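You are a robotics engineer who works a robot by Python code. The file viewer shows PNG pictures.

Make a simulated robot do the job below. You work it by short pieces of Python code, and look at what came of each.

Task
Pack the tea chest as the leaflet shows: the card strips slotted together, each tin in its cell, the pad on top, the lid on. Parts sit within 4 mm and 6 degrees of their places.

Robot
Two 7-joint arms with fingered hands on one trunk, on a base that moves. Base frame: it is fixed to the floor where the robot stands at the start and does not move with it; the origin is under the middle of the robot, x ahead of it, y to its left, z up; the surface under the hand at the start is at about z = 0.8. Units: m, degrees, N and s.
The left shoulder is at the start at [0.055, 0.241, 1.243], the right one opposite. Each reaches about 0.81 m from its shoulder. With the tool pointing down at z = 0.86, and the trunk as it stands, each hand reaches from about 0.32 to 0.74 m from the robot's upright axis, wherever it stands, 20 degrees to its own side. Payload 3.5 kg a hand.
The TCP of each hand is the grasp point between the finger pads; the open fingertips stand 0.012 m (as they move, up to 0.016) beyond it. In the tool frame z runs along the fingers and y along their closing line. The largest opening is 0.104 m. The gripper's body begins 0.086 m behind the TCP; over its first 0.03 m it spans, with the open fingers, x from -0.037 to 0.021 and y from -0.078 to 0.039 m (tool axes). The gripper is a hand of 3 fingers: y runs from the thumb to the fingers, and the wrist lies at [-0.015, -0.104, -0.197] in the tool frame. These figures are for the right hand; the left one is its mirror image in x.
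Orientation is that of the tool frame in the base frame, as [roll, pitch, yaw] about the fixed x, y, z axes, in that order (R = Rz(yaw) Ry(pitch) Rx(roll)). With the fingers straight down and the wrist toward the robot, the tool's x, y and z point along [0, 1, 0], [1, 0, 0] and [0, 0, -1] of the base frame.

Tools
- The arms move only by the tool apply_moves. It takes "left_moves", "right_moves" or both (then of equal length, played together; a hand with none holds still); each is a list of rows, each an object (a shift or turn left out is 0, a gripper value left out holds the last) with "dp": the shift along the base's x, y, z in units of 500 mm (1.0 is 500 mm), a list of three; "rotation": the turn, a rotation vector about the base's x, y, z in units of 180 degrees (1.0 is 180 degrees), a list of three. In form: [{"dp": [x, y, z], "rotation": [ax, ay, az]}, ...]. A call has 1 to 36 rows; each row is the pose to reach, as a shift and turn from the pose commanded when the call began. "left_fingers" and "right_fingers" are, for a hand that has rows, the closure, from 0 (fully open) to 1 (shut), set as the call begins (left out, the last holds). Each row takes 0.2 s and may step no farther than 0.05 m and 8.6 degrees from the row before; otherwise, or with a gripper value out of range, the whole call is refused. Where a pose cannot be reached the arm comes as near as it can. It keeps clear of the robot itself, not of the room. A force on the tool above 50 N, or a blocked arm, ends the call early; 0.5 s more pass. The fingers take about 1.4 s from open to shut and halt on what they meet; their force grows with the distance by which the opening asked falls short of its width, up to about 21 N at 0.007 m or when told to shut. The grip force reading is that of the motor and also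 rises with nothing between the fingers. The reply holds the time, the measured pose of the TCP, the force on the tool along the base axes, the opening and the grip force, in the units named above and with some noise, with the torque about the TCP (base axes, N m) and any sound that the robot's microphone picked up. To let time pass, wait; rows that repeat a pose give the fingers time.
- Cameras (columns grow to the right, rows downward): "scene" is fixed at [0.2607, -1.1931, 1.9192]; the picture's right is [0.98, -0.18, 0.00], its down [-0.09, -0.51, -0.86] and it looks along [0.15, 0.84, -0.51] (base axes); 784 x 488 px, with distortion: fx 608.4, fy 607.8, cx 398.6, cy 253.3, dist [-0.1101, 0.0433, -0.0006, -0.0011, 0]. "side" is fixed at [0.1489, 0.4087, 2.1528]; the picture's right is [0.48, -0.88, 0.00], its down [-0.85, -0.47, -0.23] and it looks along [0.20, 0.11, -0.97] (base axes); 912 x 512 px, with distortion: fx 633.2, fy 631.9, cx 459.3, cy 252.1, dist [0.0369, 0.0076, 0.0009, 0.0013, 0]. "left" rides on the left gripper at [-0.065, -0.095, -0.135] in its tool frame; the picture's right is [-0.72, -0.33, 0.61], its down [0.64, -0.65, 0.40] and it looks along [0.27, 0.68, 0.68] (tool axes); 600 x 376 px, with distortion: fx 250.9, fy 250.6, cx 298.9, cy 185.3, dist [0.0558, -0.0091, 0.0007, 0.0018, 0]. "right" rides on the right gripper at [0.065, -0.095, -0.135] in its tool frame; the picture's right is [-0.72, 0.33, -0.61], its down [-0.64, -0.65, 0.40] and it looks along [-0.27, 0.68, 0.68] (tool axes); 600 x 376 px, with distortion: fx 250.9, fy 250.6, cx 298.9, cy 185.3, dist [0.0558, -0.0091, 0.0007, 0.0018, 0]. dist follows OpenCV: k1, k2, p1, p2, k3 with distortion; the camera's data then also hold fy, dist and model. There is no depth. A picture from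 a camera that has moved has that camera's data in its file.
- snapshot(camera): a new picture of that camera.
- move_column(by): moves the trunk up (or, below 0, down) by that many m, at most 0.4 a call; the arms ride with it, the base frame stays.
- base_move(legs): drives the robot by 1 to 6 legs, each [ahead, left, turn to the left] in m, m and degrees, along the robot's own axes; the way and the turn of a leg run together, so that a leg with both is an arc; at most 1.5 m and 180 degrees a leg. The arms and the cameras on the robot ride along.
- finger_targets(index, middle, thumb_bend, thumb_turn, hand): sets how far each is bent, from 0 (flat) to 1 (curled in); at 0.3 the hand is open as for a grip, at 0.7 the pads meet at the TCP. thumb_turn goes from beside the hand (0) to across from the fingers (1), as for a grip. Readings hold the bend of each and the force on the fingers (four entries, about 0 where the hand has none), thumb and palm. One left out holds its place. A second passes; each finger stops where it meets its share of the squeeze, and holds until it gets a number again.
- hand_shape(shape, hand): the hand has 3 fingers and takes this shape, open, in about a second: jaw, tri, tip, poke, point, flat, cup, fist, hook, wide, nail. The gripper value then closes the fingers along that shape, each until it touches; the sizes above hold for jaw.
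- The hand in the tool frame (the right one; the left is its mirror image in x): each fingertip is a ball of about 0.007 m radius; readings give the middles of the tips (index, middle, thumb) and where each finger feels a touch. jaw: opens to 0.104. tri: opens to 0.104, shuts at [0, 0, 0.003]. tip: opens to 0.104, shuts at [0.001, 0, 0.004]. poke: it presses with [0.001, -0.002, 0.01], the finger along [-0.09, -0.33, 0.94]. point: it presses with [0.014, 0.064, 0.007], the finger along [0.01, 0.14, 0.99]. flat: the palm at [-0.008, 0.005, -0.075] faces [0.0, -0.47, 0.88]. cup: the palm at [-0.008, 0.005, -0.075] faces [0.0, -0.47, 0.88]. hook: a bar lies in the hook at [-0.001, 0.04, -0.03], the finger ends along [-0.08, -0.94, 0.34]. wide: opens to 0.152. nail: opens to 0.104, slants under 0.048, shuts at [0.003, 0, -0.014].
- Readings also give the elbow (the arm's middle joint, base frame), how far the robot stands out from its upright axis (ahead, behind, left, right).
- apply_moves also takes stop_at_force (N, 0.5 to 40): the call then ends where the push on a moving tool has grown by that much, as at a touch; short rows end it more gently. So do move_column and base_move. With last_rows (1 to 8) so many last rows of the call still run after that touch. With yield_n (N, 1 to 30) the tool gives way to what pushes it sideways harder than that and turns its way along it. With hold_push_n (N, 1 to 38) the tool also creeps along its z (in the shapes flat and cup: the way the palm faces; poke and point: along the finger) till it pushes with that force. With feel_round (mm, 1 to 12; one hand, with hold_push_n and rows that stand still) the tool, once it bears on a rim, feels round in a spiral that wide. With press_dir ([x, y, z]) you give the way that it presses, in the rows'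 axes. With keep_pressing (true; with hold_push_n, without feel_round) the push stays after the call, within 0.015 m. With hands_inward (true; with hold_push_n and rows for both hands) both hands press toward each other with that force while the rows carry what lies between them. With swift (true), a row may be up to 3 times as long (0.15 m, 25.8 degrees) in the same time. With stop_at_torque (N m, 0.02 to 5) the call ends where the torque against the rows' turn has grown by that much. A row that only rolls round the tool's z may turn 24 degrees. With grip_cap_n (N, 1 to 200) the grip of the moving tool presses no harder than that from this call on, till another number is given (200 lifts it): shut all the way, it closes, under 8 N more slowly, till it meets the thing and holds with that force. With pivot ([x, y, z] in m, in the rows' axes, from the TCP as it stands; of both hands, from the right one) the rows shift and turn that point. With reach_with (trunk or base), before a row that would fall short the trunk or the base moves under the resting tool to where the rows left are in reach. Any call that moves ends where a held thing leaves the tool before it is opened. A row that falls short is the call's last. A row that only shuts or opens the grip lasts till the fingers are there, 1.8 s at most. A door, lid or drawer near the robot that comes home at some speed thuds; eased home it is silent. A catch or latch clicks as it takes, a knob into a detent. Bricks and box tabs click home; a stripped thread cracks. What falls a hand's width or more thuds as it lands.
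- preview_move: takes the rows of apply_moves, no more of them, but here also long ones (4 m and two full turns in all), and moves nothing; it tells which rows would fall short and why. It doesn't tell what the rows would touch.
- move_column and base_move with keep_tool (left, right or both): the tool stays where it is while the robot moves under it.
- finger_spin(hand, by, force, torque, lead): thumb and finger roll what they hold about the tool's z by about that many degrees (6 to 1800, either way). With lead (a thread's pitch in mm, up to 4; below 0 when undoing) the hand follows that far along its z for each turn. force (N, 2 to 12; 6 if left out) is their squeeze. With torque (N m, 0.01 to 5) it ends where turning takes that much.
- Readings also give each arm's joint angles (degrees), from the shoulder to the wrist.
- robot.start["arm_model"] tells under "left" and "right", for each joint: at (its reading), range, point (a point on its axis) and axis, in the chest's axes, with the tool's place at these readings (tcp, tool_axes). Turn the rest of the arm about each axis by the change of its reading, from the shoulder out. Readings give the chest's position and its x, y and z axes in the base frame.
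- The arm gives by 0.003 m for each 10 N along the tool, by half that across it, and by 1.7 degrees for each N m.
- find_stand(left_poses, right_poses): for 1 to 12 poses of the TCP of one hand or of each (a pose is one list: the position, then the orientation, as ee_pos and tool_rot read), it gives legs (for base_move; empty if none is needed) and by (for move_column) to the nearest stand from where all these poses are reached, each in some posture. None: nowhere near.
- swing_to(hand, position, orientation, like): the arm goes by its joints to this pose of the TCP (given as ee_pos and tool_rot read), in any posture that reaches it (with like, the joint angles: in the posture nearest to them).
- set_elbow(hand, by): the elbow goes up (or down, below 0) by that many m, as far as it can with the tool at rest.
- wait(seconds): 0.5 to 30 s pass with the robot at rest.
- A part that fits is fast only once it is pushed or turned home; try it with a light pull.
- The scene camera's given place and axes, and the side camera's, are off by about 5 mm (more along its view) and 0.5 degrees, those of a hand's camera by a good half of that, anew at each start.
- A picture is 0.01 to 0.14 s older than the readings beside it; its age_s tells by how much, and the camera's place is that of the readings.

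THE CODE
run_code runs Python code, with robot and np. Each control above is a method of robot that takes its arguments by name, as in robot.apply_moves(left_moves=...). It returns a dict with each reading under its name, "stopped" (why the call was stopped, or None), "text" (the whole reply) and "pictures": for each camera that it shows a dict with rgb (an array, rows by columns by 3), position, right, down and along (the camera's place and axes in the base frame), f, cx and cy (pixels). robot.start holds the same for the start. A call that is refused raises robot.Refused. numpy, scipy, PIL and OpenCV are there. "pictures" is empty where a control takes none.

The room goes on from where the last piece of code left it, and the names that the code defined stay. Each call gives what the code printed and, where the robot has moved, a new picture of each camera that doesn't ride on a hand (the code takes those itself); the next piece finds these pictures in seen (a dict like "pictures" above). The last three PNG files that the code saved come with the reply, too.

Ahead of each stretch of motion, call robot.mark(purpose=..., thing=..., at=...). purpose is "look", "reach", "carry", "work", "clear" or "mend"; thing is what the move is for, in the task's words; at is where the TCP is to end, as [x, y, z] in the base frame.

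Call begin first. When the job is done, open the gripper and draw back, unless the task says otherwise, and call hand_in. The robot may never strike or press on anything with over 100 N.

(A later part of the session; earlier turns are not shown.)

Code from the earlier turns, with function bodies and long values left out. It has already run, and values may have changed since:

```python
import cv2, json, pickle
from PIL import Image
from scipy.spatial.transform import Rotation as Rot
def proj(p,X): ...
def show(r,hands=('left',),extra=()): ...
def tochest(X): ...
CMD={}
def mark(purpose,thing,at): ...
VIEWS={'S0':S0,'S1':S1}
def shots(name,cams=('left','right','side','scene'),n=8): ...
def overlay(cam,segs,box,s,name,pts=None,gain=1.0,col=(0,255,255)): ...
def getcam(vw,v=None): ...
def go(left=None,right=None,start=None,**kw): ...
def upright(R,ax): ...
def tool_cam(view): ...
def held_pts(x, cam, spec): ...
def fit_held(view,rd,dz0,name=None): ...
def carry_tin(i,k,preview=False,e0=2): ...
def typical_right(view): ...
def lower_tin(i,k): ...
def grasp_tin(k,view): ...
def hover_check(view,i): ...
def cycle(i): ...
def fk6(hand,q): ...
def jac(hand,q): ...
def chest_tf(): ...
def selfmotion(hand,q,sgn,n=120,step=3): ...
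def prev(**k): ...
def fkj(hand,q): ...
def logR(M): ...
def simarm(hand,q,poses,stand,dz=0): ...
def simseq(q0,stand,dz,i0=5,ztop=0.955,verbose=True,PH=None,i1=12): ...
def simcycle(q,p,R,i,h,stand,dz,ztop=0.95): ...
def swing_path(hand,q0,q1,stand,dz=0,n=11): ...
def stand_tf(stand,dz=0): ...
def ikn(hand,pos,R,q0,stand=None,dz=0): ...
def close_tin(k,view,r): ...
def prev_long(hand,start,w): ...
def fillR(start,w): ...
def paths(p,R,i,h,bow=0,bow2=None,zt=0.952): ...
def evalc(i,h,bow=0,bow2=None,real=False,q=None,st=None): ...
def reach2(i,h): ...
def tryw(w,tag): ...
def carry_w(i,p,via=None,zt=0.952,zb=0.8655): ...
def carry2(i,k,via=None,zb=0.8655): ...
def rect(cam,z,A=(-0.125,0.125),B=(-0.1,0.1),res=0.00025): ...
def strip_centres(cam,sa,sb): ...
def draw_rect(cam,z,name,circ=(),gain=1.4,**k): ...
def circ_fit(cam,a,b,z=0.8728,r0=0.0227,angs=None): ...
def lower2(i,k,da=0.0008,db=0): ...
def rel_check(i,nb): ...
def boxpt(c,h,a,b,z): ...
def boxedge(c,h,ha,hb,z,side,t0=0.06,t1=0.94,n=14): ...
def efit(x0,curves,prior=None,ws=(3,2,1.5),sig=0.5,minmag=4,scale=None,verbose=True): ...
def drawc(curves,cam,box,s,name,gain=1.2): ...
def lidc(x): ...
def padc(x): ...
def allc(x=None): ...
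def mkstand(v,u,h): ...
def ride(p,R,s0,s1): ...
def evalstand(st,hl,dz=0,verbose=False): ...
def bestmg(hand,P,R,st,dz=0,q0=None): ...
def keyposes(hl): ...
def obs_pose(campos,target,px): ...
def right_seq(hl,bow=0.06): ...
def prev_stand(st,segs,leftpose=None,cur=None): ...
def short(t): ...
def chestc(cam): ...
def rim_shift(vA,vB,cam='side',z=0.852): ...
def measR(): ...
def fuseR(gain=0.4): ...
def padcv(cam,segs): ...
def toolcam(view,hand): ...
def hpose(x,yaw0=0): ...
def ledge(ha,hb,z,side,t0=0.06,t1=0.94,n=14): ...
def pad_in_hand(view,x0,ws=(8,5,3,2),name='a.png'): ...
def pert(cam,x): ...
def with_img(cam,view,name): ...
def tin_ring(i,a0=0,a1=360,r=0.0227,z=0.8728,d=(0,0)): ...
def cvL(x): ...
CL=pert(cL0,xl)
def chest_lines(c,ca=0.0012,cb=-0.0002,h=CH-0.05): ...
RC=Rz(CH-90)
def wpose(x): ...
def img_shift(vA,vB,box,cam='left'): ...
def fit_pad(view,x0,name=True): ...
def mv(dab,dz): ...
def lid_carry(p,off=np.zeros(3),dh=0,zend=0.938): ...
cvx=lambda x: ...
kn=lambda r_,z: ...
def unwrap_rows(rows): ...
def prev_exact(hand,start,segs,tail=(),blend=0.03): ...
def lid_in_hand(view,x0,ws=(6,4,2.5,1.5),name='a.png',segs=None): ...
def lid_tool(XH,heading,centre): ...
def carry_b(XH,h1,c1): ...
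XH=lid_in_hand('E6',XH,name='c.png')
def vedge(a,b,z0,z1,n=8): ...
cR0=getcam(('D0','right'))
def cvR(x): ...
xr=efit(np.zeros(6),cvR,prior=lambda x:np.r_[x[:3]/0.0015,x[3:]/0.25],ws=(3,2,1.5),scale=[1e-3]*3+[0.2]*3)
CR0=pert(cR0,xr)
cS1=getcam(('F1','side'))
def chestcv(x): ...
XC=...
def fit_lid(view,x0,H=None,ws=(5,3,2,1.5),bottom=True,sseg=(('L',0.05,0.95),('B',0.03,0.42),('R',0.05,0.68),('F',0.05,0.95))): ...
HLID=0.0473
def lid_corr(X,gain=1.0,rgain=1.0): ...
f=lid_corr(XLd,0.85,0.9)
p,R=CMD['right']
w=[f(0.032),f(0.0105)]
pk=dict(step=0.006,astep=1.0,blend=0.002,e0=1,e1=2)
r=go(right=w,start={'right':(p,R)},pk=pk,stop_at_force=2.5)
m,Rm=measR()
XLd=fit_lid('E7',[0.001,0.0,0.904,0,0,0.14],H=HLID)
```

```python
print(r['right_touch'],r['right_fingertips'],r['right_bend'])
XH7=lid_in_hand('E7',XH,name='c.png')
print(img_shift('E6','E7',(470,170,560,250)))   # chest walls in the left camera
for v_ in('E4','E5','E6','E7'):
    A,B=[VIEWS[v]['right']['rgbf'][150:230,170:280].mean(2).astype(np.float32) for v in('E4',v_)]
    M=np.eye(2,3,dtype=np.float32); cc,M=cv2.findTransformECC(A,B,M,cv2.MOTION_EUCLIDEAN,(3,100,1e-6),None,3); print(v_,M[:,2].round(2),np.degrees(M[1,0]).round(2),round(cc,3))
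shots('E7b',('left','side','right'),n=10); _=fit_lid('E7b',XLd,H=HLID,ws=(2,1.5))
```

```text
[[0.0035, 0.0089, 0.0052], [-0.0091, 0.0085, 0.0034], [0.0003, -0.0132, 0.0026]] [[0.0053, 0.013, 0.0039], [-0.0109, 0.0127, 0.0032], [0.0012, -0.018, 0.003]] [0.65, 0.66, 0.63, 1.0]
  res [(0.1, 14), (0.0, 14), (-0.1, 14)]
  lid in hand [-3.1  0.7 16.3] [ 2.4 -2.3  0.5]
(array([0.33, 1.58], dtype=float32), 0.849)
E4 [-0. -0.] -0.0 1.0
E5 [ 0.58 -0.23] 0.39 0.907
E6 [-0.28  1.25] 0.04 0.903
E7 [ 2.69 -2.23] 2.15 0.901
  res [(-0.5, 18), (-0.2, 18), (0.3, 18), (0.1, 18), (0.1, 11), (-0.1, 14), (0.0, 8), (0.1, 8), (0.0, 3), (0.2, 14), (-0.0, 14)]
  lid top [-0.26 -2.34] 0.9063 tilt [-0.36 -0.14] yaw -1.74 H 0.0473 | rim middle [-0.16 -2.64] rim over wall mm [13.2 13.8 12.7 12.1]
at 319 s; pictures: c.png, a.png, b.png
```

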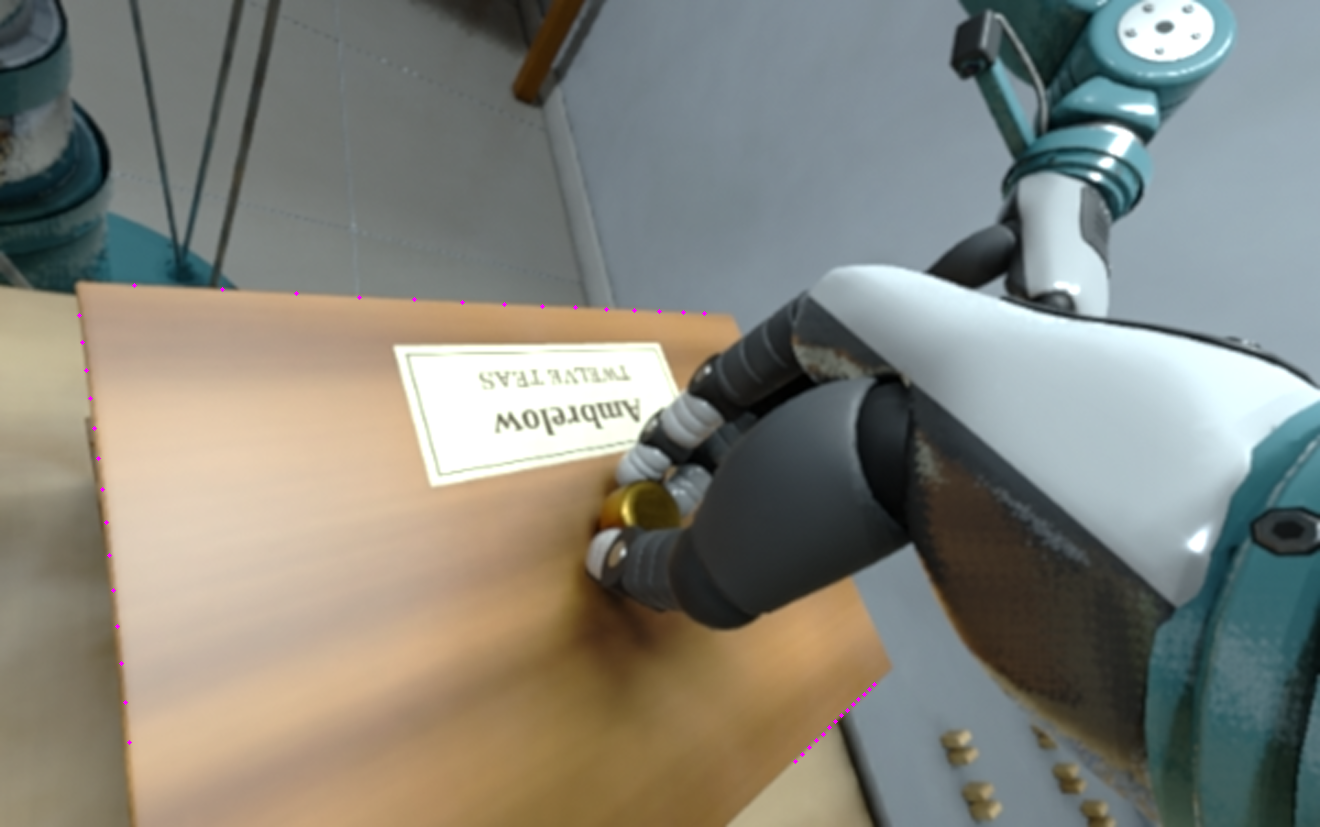

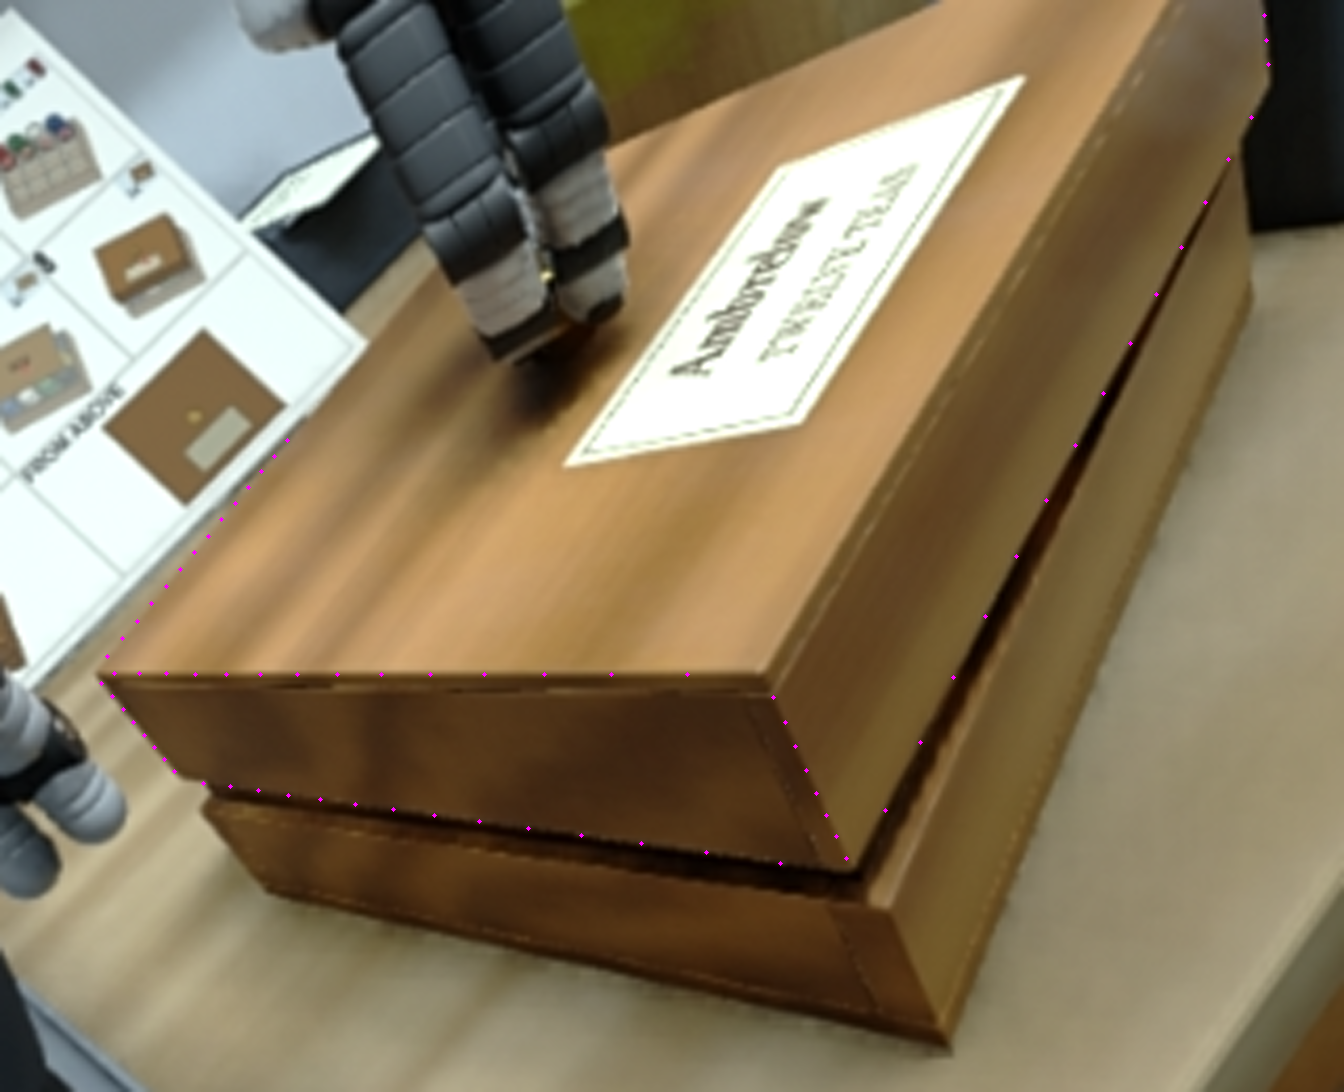

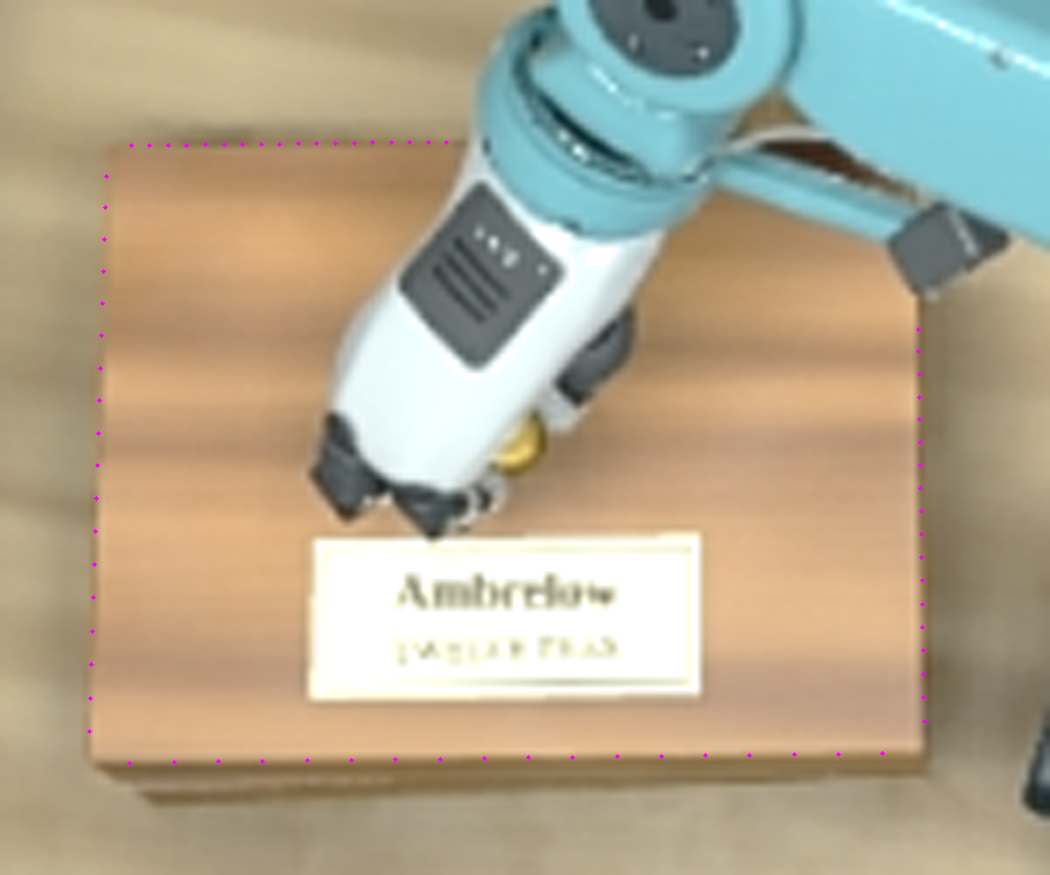

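```python
l7=with_img(CL,'E6','left')
im1=overlay(CL,[],(460,185,510,235),14,None,gain=1.8); im2=overlay(l7,[],(430,115,480,165),14,None,gain=1.8)
Image.fromarray(np.hstack([im1,im2])).save('a.png')
# faces rectified: the lid's left face, and the chest's ledge plane
def face(cam,o,e1,e2,n1,n2,res):
    g1,g2=np.meshgrid(np.arange(n1)*res,np.arange(n2)*res); X=o+g1.reshape(-1,1)*e1+g2.reshape(-1,1)*e2
    uv=proj(cam,X).reshape(n2,n1,2).astype(np.float32); return np.clip(cv2.remap(cam['rgbf'].astype(np.float32),uv[...,0],uv[...,1],cv2.INTER_CUBIC)*1.8,0,255).astype(np.uint8).copy()
t,Rw=wpose([0.001-0.00036,0.00005+0.00451,0.9329,-0.49,0.54,0.26]); A=face(l7,t+Rw@[-0.1176,-0.065,0.005],-Rw[:,1],-Rw[:,2],600,600,0.00005)
t,Rw=wpose(np.r_[XC[:2],XC[5],0,0,XC[2]]); B=face(CL,t+Rw@[-0.1226,-0.0652,0],Rw[:,0],-Rw[:,1],600,600,0.00005)
for I in(A,B):
    for k in range(0,600,20): cv2.line(I,(k,0),(k,12 if k%100 else 28),(0,255,255),1); cv2.line(I,(0,k),(12 if k%100 else 28,k),(0,255,255),1)
Image.fromarray(np.hstack([A,B])).save('b.png')
```

```text
at 319 s; pictures: a.png, b.png
```

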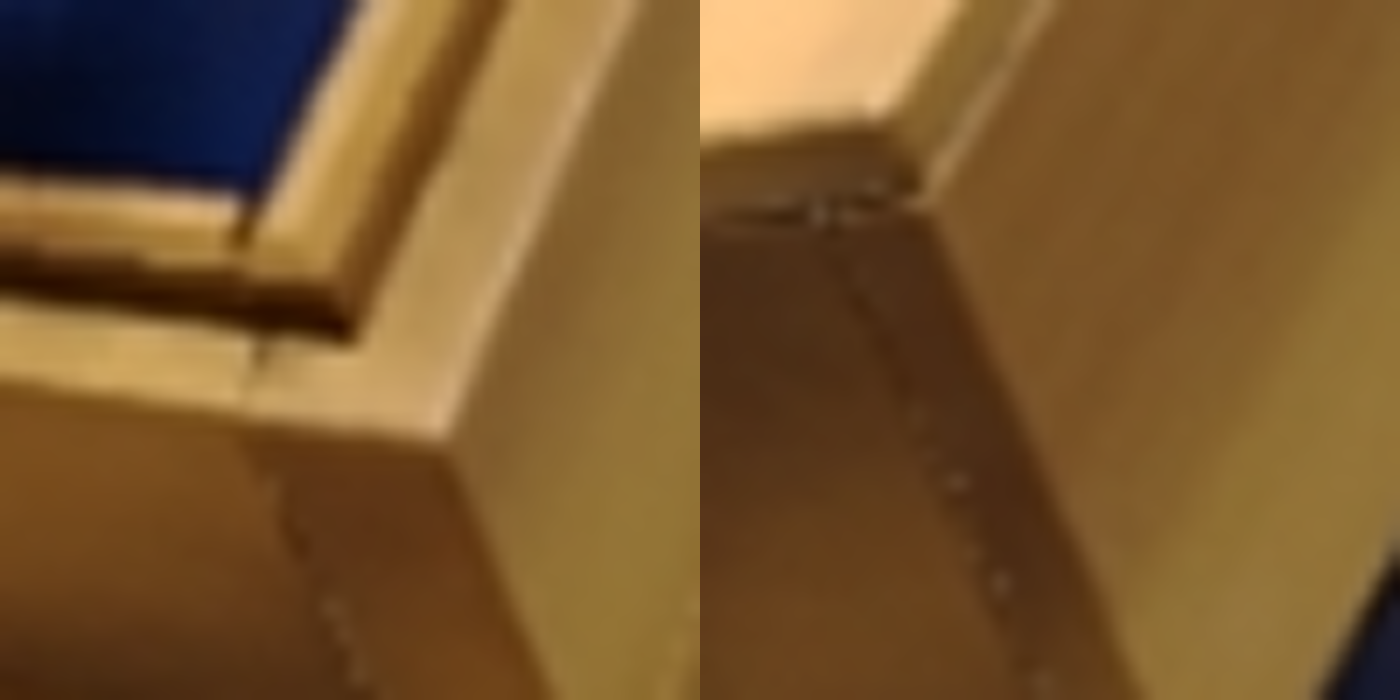

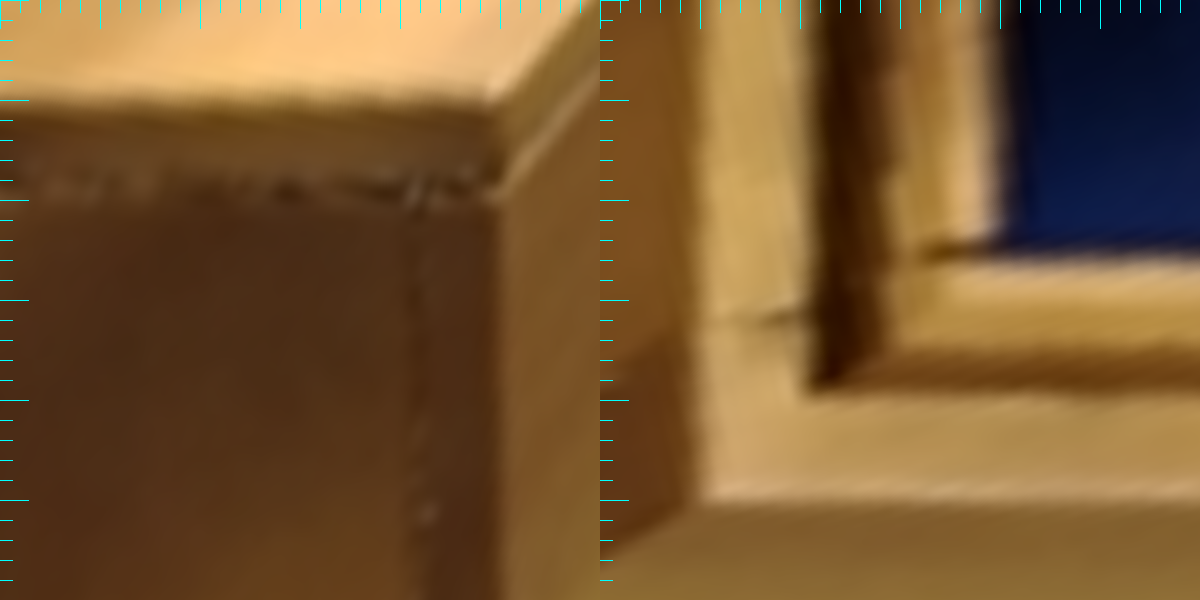

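```python
f=lid_corr(XLd,0.8,1.0); p,R=CMD['right']
w=[f(0.0118),f(0.009)]; pk=dict(step=0.002,astep=0.7,blend=0.001,e0=1,e1=1); print(prev(right=w,start={'right':(p,R)},pk=pk))
r=go(right=w,start={'right':(p,R)},pk=pk,stop_at_force=2.5); show(r,('right',)); m,Rm=measR(); print('meas-cmd',(RC.T@(m-CMD['right'][0])*1000).round(1),r['right_fingertips'])
shots('E8',('left','side','right'),n=10); XLd=fit_lid('E8',[0.001,0.0,0.9025,0,0,0.14],H=HLID,ws=(4,2.5,1.5))
```

```text
5 rows every row is in reach
t 320.4 stopped: None
  right [0.3079, 0.616, 0.9196] [179.0, -2.0, -108.5] F [0.5, 0.0, -2.2] T [0.03, 0.06, 0.01] w 0.016 gf 14.6 ff [8.7, 5.0, 0.1, 0.0, 11.9, 0.0]
   q [77.0, -3.7, -81.5, 45.2, 107.9, -74.7, -77.3] elb [0.3954, 0.3293, 1.1533]
  # right joints allow a turn about the tool's z of: [170.0, -10.0]
meas-cmd [ 0.8 -0.   0.8] [[0.006, 0.0124, 0.0039], [-0.0109, 0.0127, 0.0032], [-0.0003, -0.0176, 0.0029]]
  res [(-0.4, 18), (0.0, 14), (0.3, 18), (-0.5, 18), (0.1, 14), (0.1, 14), (0.2, 8), (-0.7, 6), (-0.2, 4), (-0.2, 14), (-0.7, 10)]
  lid top [0.85 1.86] 0.901 tilt [-0.49  0.51] yaw 0.49 H 0.0473 | rim middle [0.43 1.46] rim over wall mm [9.4 7.3 5.8 7.9]
at 320 s; pictures: scene, side, a.png, b.png
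```

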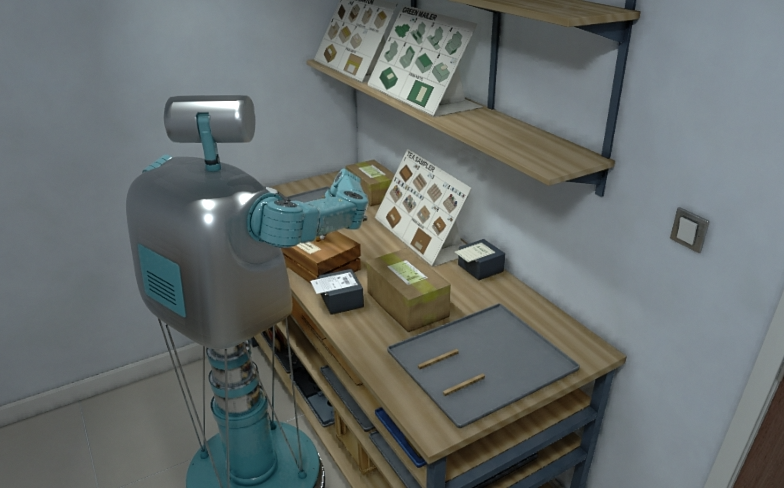

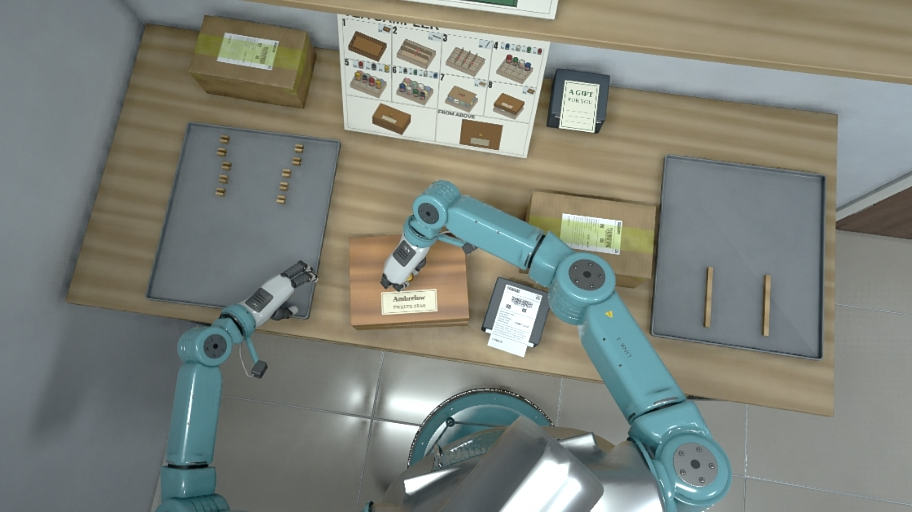

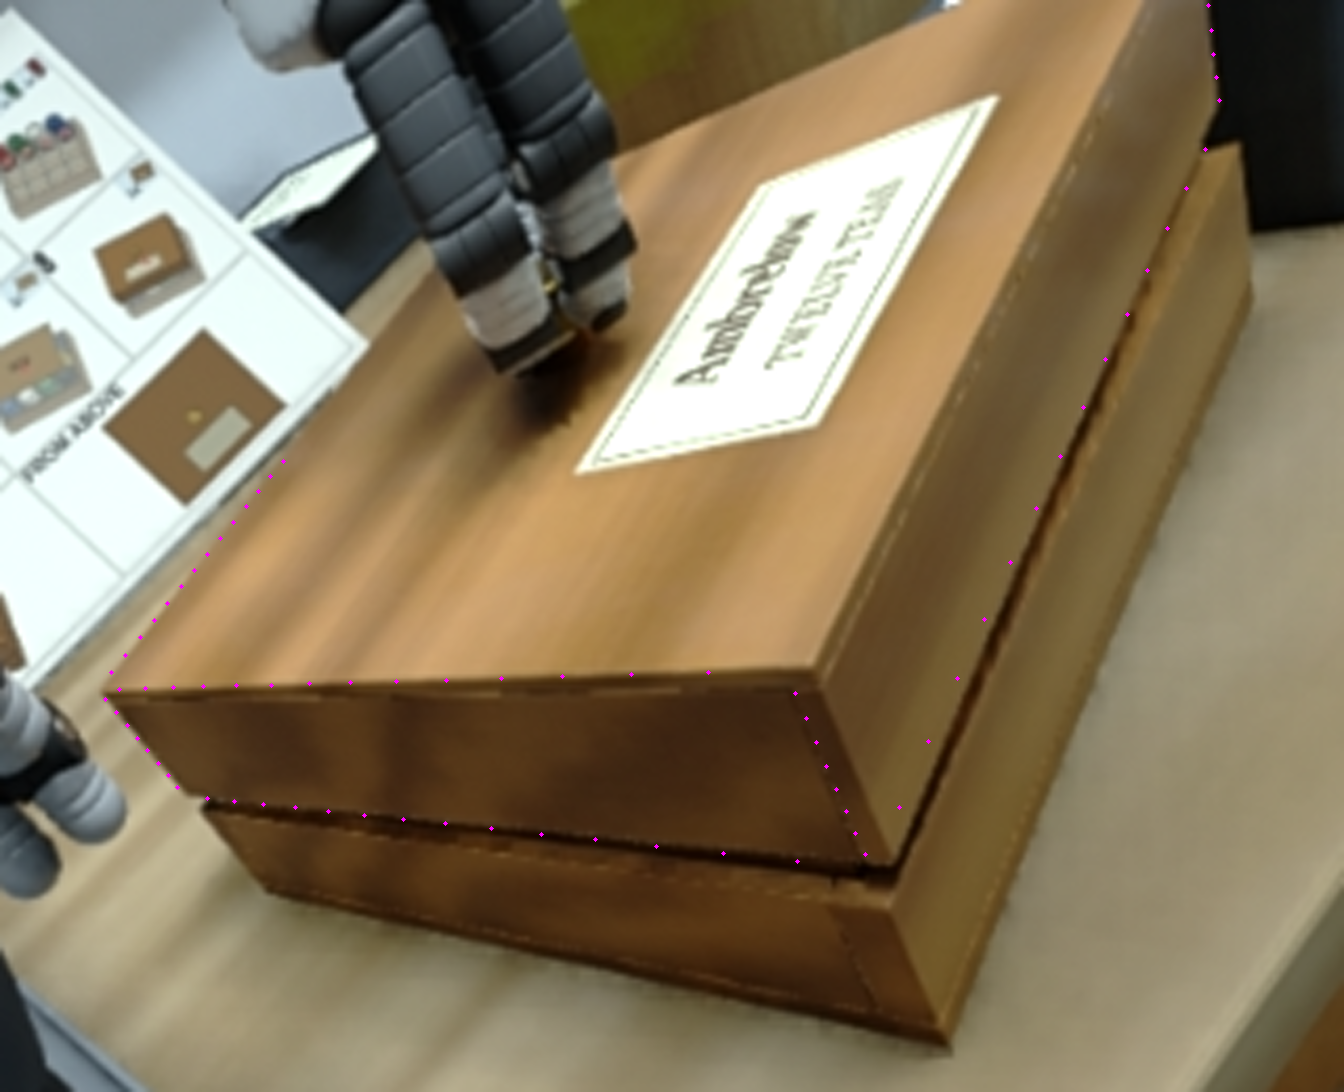

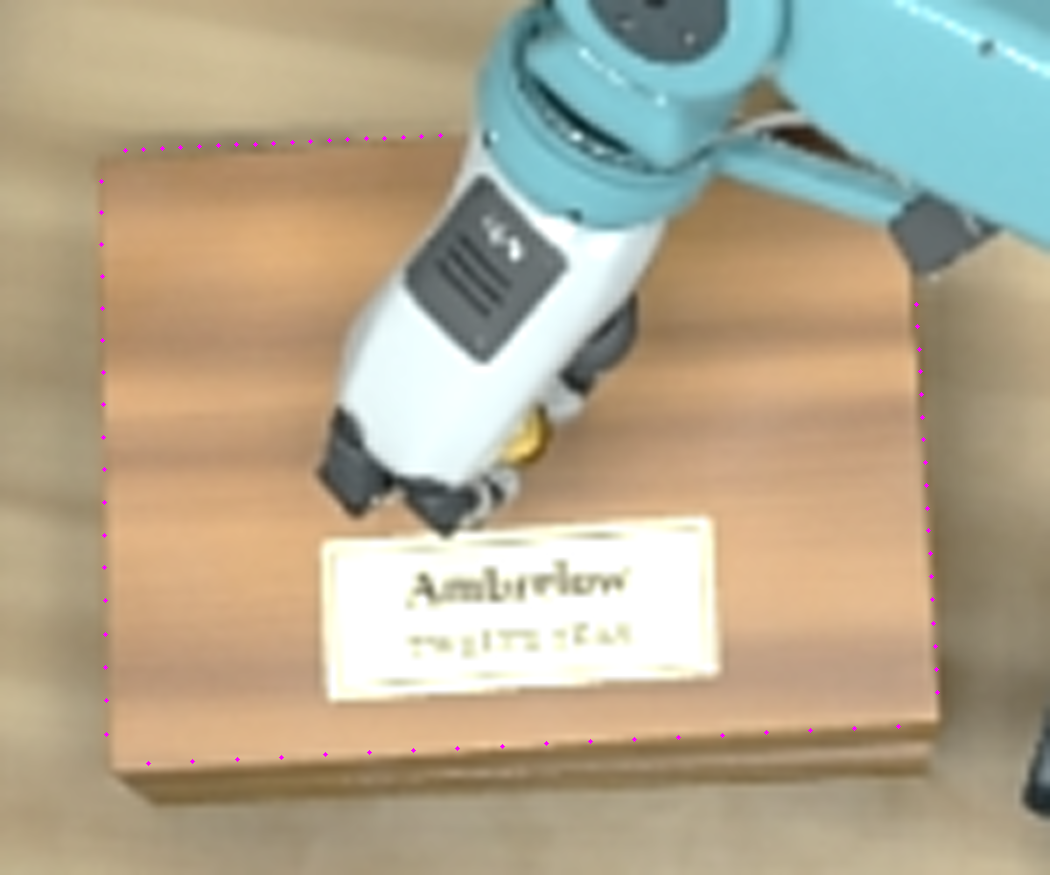

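```python
def lab_fit(view,X):
    s_=getcam((view,'side')); l_=with_img(CL,view,'left'); t,Rw=wpose(X)
    cv=lambda y:[(c_,(ledge(y[2],y[3],0,sd,n=10)+[y[0],y[1],0])@Rw.T+t) for c_ in(s_,l_) for sd in 'FBLR']
    return efit([0,-0.0495,0.0555,0.023],cv,ws=(3,2,1.5),scale=[1e-3]*4)
X7=np.array([XC[0]-0.00026,XC[1]-0.00234,0.9063,-0.36,-0.14,XC[2]-1.74]); LAB=lab_fit('E7',X7); print(LAB.round(4))
def fit_lid(view,x0,ws=(3,2,1.5),bottom=True,sseg=(('L',0.05,0.95),('B',0.03,0.42),('R',0.05,0.68),('F',0.05,0.95)),draw=True):
    s_=getcam((view,'side')); l_=with_img(CL,view,'left'); ha,hb,h=0.1176,0.090,HLID
    def lab(x):
        t,Rw=wpose(x); return [(c_,(ledge(LAB[2],LAB[3],0,sd,n=12)+[LAB[0],LAB[1],0])@Rw.T+t) for c_ in(s_,l_) for sd in 'FBLR']
    x=efit(x0,lab,prior=lambda x:np.r_[(x[3:5])/1.0],ws=(5,3,2),scale=[1e-3]*3+[0.3]*3,verbose=False)
    def cv(x):
        t,Rw=wpose(x); T=lambda P:P@Rw.T+t
        o=[(s_,T(ledge(ha,hb,0,*a,n=18))) for a in sseg]
        o+=[(l_,T(ledge(ha,hb,0,'B',0.03,0.45))),(l_,T(ledge(ha,hb,0,'L'))),(l_,T(vedge(-ha,hb,-0.004,-h+0.004))),(l_,T(vedge(-ha,-hb,-0.005,-h+0.004))),(l_,T(vedge(ha,-hb,-0.004,-h+0.004)))]
        if bottom: o+=[(l_,T(ledge(ha,hb,-h,'L'))),(l_,T(ledge(ha,hb,-h,'F',0.05,0.7)))]
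        return o+lab(x)
    x=efit(x,cv,ws=ws,scale=[1e-3]*3+[0.3]*3,minmag=3)
    t,Rw=wpose(x); bc=np.array([tochest(t+Rw@np.array([a,b,-h])) for a,b in((-ha,-hb),(ha,-hb),(ha,hb),(-ha,hb))])
    print('  lid top',((x[:2]-XC[:2])*1000).round(2),x[2].round(4),'tilt',x[3:5].round(2),'yaw',(x[5]-XC[2]).round(2),'| rim middle',((bc.mean(0)[:2]-XC[:2])*1000).round(2),'rim over wall mm (FL,FR,BR,BL)',((bc[:,2]-XC[5])*1000).round(1))
    if draw: drawc(cv(x),l_,(280,0,600,260),4.2,'a.png',gain=1.4); drawc(cv(x),s_,(335,215,485,340),7,'b.png')
    return x
XLd=fit_lid('E8',[0.002,0.001,0.9025,0,0,1.3]); XH8=lid_in_hand('E8',XH,name='c.png')
```

```text
res [(-0.1, 10), (-0.3, 10), (0.3, 10), (0.3, 10), (0.1, 10), (0.2, 10), (-0.2, 10), (-0.4, 10)]
[ 0.0003 -0.0494  0.055   0.0228]
  res [(-0.6, 18), (-0.3, 18), (0.3, 18), (0.2, 18), (-0.0, 13), (-0.0, 14), (0.1, 8), (0.0, 8), (-0.2, 3), (0.1, 14), (0.1, 14), (-0.2, 12), (-0.0, 12), (0.6, 12), (-0.1, 12), (-0.2, 12), (-0.0, 12), (-0.1, 12), (-0.1, 12)]
  lid top [0.43 0.36] 0.903 tilt [-0.17 -0.39] yaw 1.24 | rim middle [0.75 0.22] rim over wall mm (FL,FR,BR,BL) [ 9.2 10.7 10.2  8.6]
  res [(-0.1, 14), (0.0, 14), (-0.1, 14)]
  lid in hand [-3.3  1.  16.4] [ 2.5 -2.7 -0.8]
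at 320 s; pictures: a.png, b.png, c.png
```

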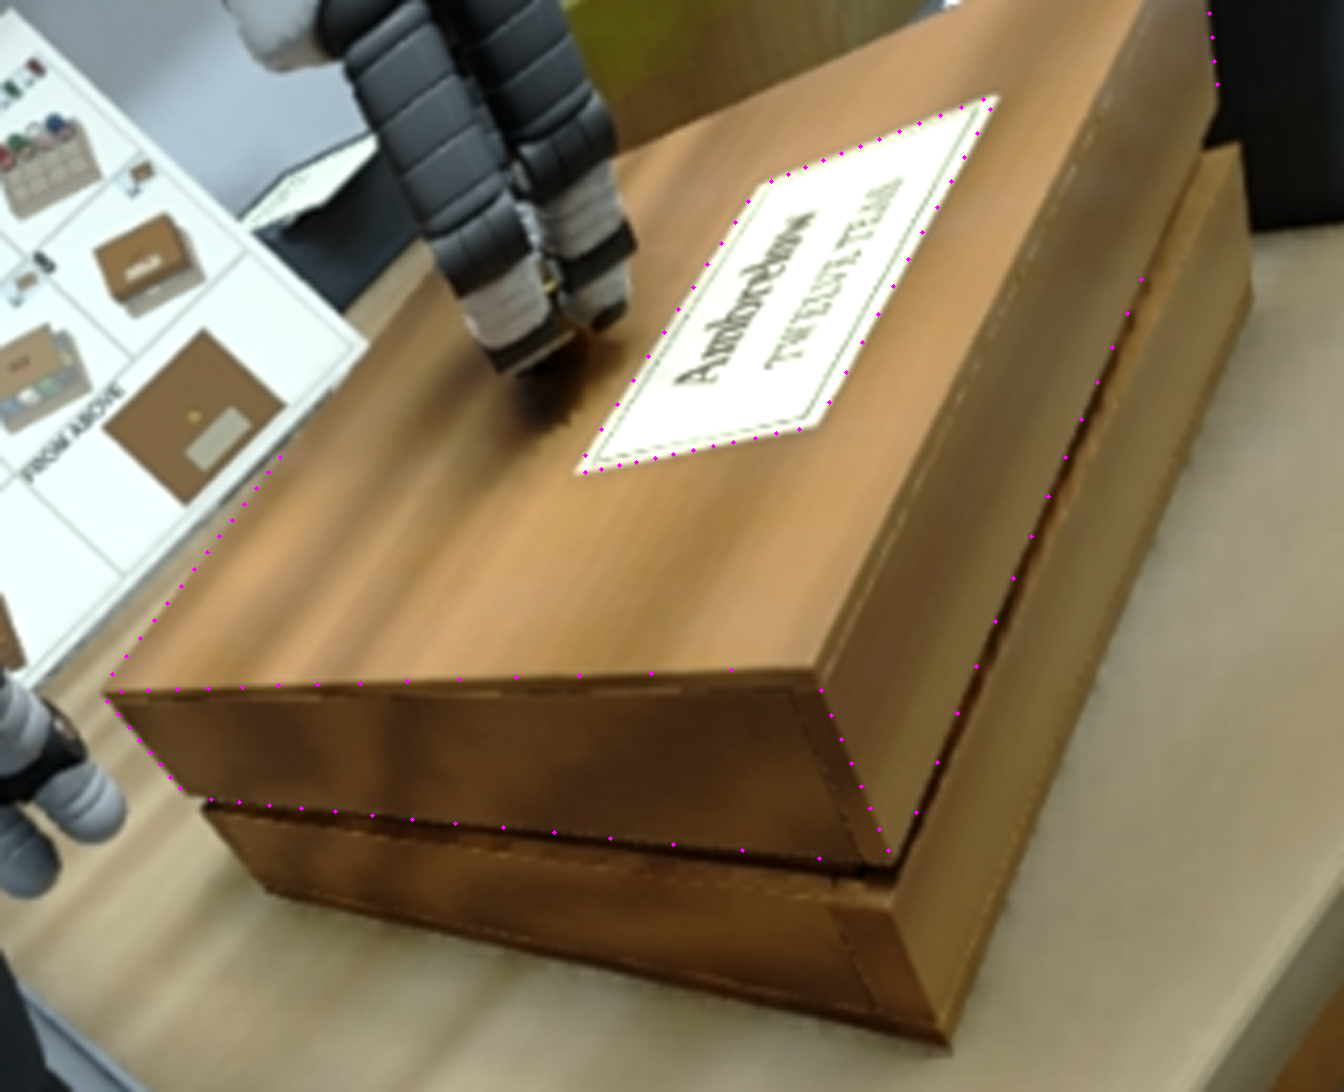

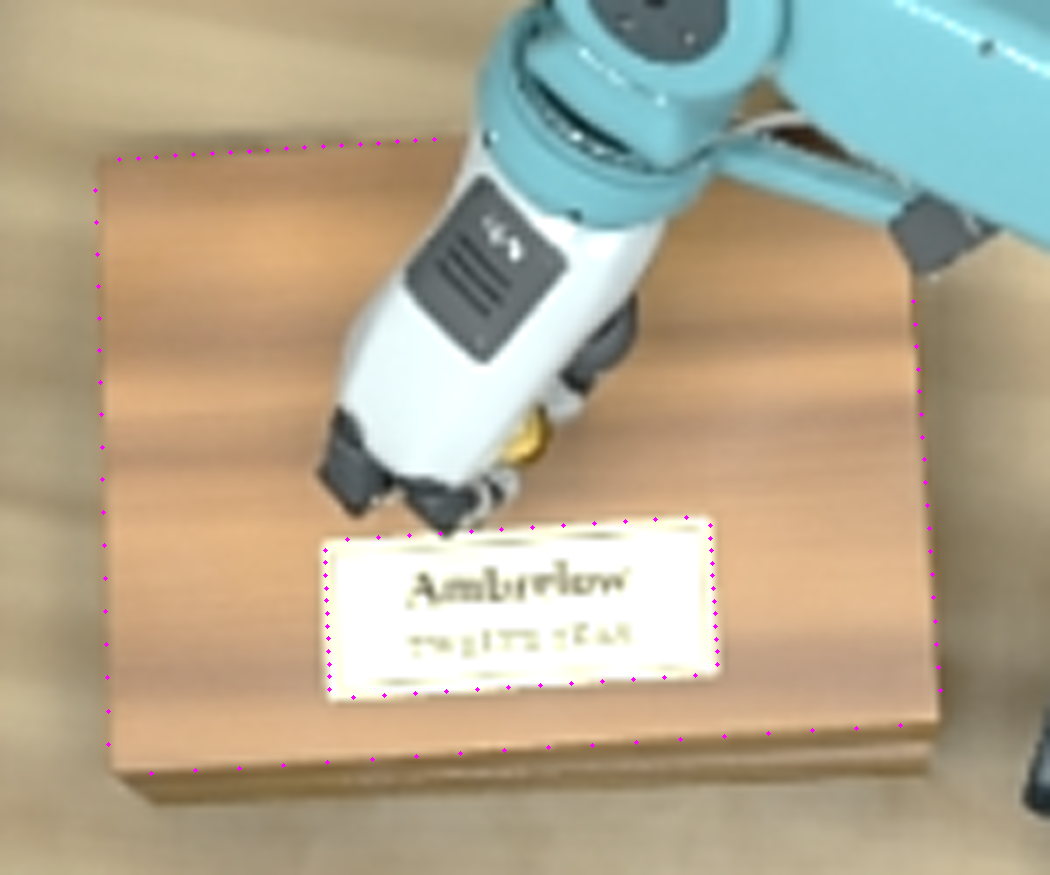

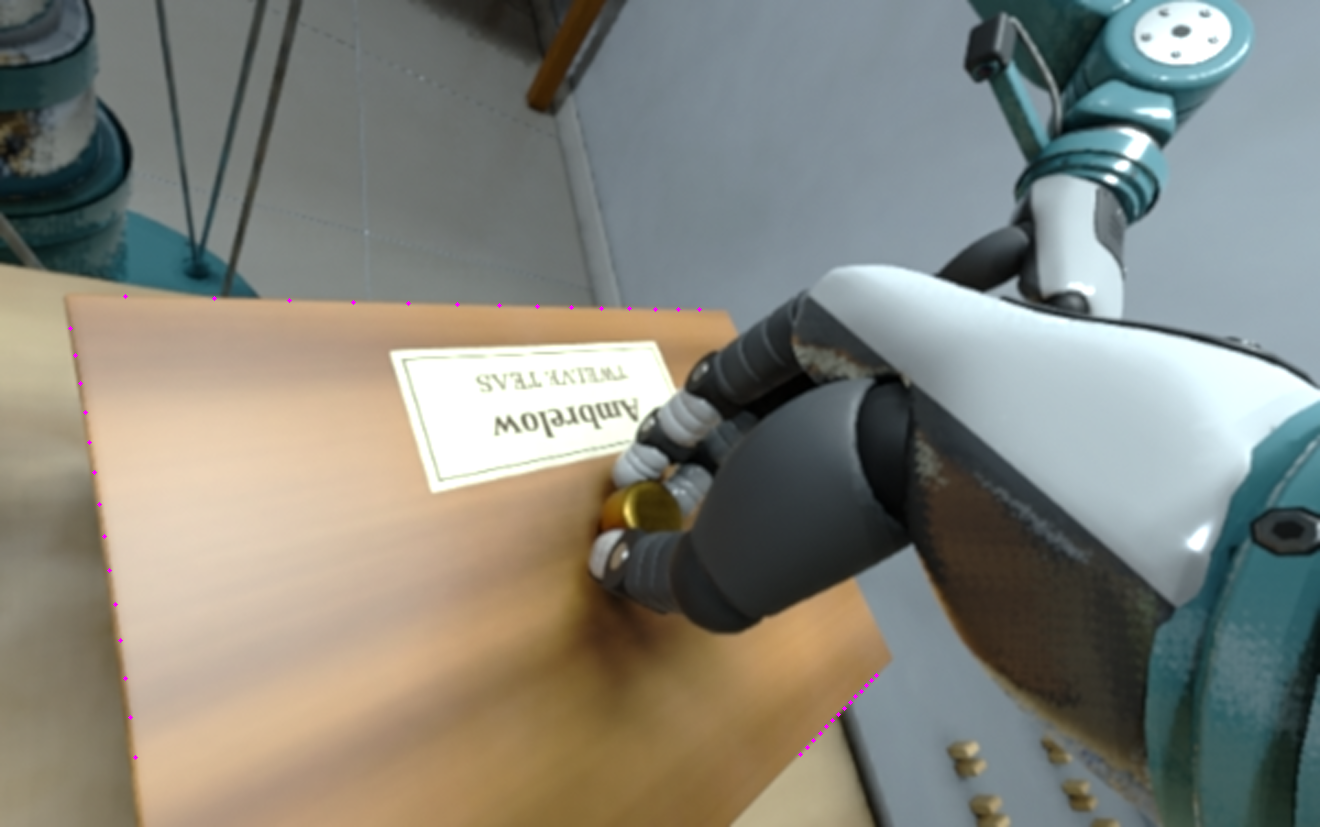

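```python
Xc=XLd.copy(); Xc[5]=XC[2]+1.0
f=lid_corr(Xc,0.6,1.0); p,R=CMD['right']
w=[f(0.008),f(-0.005)]; pk=dict(step=0.002,astep=0.6,blend=0.0005,e0=1,e1=1); print(prev(right=w,start={'right':(p,R)},pk=pk))
mark('carry','lid',f(0)[0])
r=go(right=w,start={'right':(p,R)},pk=pk,stop_at_force=6); show(r,('right',)); print(r['right_touch'],r['right_fingertips'])
shots('E9',('left','side','right'),n=10); XLd=fit_lid('E9',[0.001,0.0,0.8945,0,0,0.14],bottom=False)
overlay(with_img(CL,'E9','left'),[],(290,0,600,260),4.4,'c.png',gain=1.5);
```

```text
9 rows every row is in reach
t 322.8 stopped: stopped in row 9 (right hand): the force on the tool changed by as much as was asked; the commanded pose now lies on the row's line, as far along as the tool got
  right [0.3052, 0.6162, 0.9107] [178.9, -1.5, -108.9] F [-0.1, -0.2, -1.2] T [-0.03, 0.0, 0.02] w 0.0163 gf 13.6 ff [9.6, 5.8, 0.1, 0.1, 12.0, 0.0]
   q [76.0, -3.5, -81.4, 45.3, 107.0, -73.6, -77.5] elb [0.3901, 0.3237, 1.1501]
  # right joints allow a turn about the tool's z of: [170.0, -10.0]
  # stopped in row 9 (right hand): the force on the tool changed by as much as was asked; the commanded pose now lies on the row's line, as far along as the tool got
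[[0.0037, 0.0085, 0.0037], [-0.0078, 0.0089, 0.0023], [-0.0002, -0.0131, 0.0034]] [[0.0068, 0.0111, 0.0034], [-0.0109, 0.0127, 0.0032], [0.0009, -0.0181, 0.0026]]
  res [(-0.6, 18), (-0.5, 16), (0.2, 18), (0.2, 18), (-0.0, 14), (-0.0, 14), (0.1, 8), (-0.1, 8), (-0.3, 5), (-0.2, 12), (-0.1, 12), (0.7, 12), (-0.2, 12), (-0.1, 12), (-0.0, 12), (-0.0, 12), (-0.1, 12)]
  lid top [0.24 0.32] 0.8945 tilt [ 0.07 -0.12] yaw -0.01 | rim middle [0.34 0.37] rim over wall mm (FL,FR,BR,BL) [0.9 1.3 1.5 1.1]
at 323 s; pictures: scene, side, a.png, b.png, c.png
```

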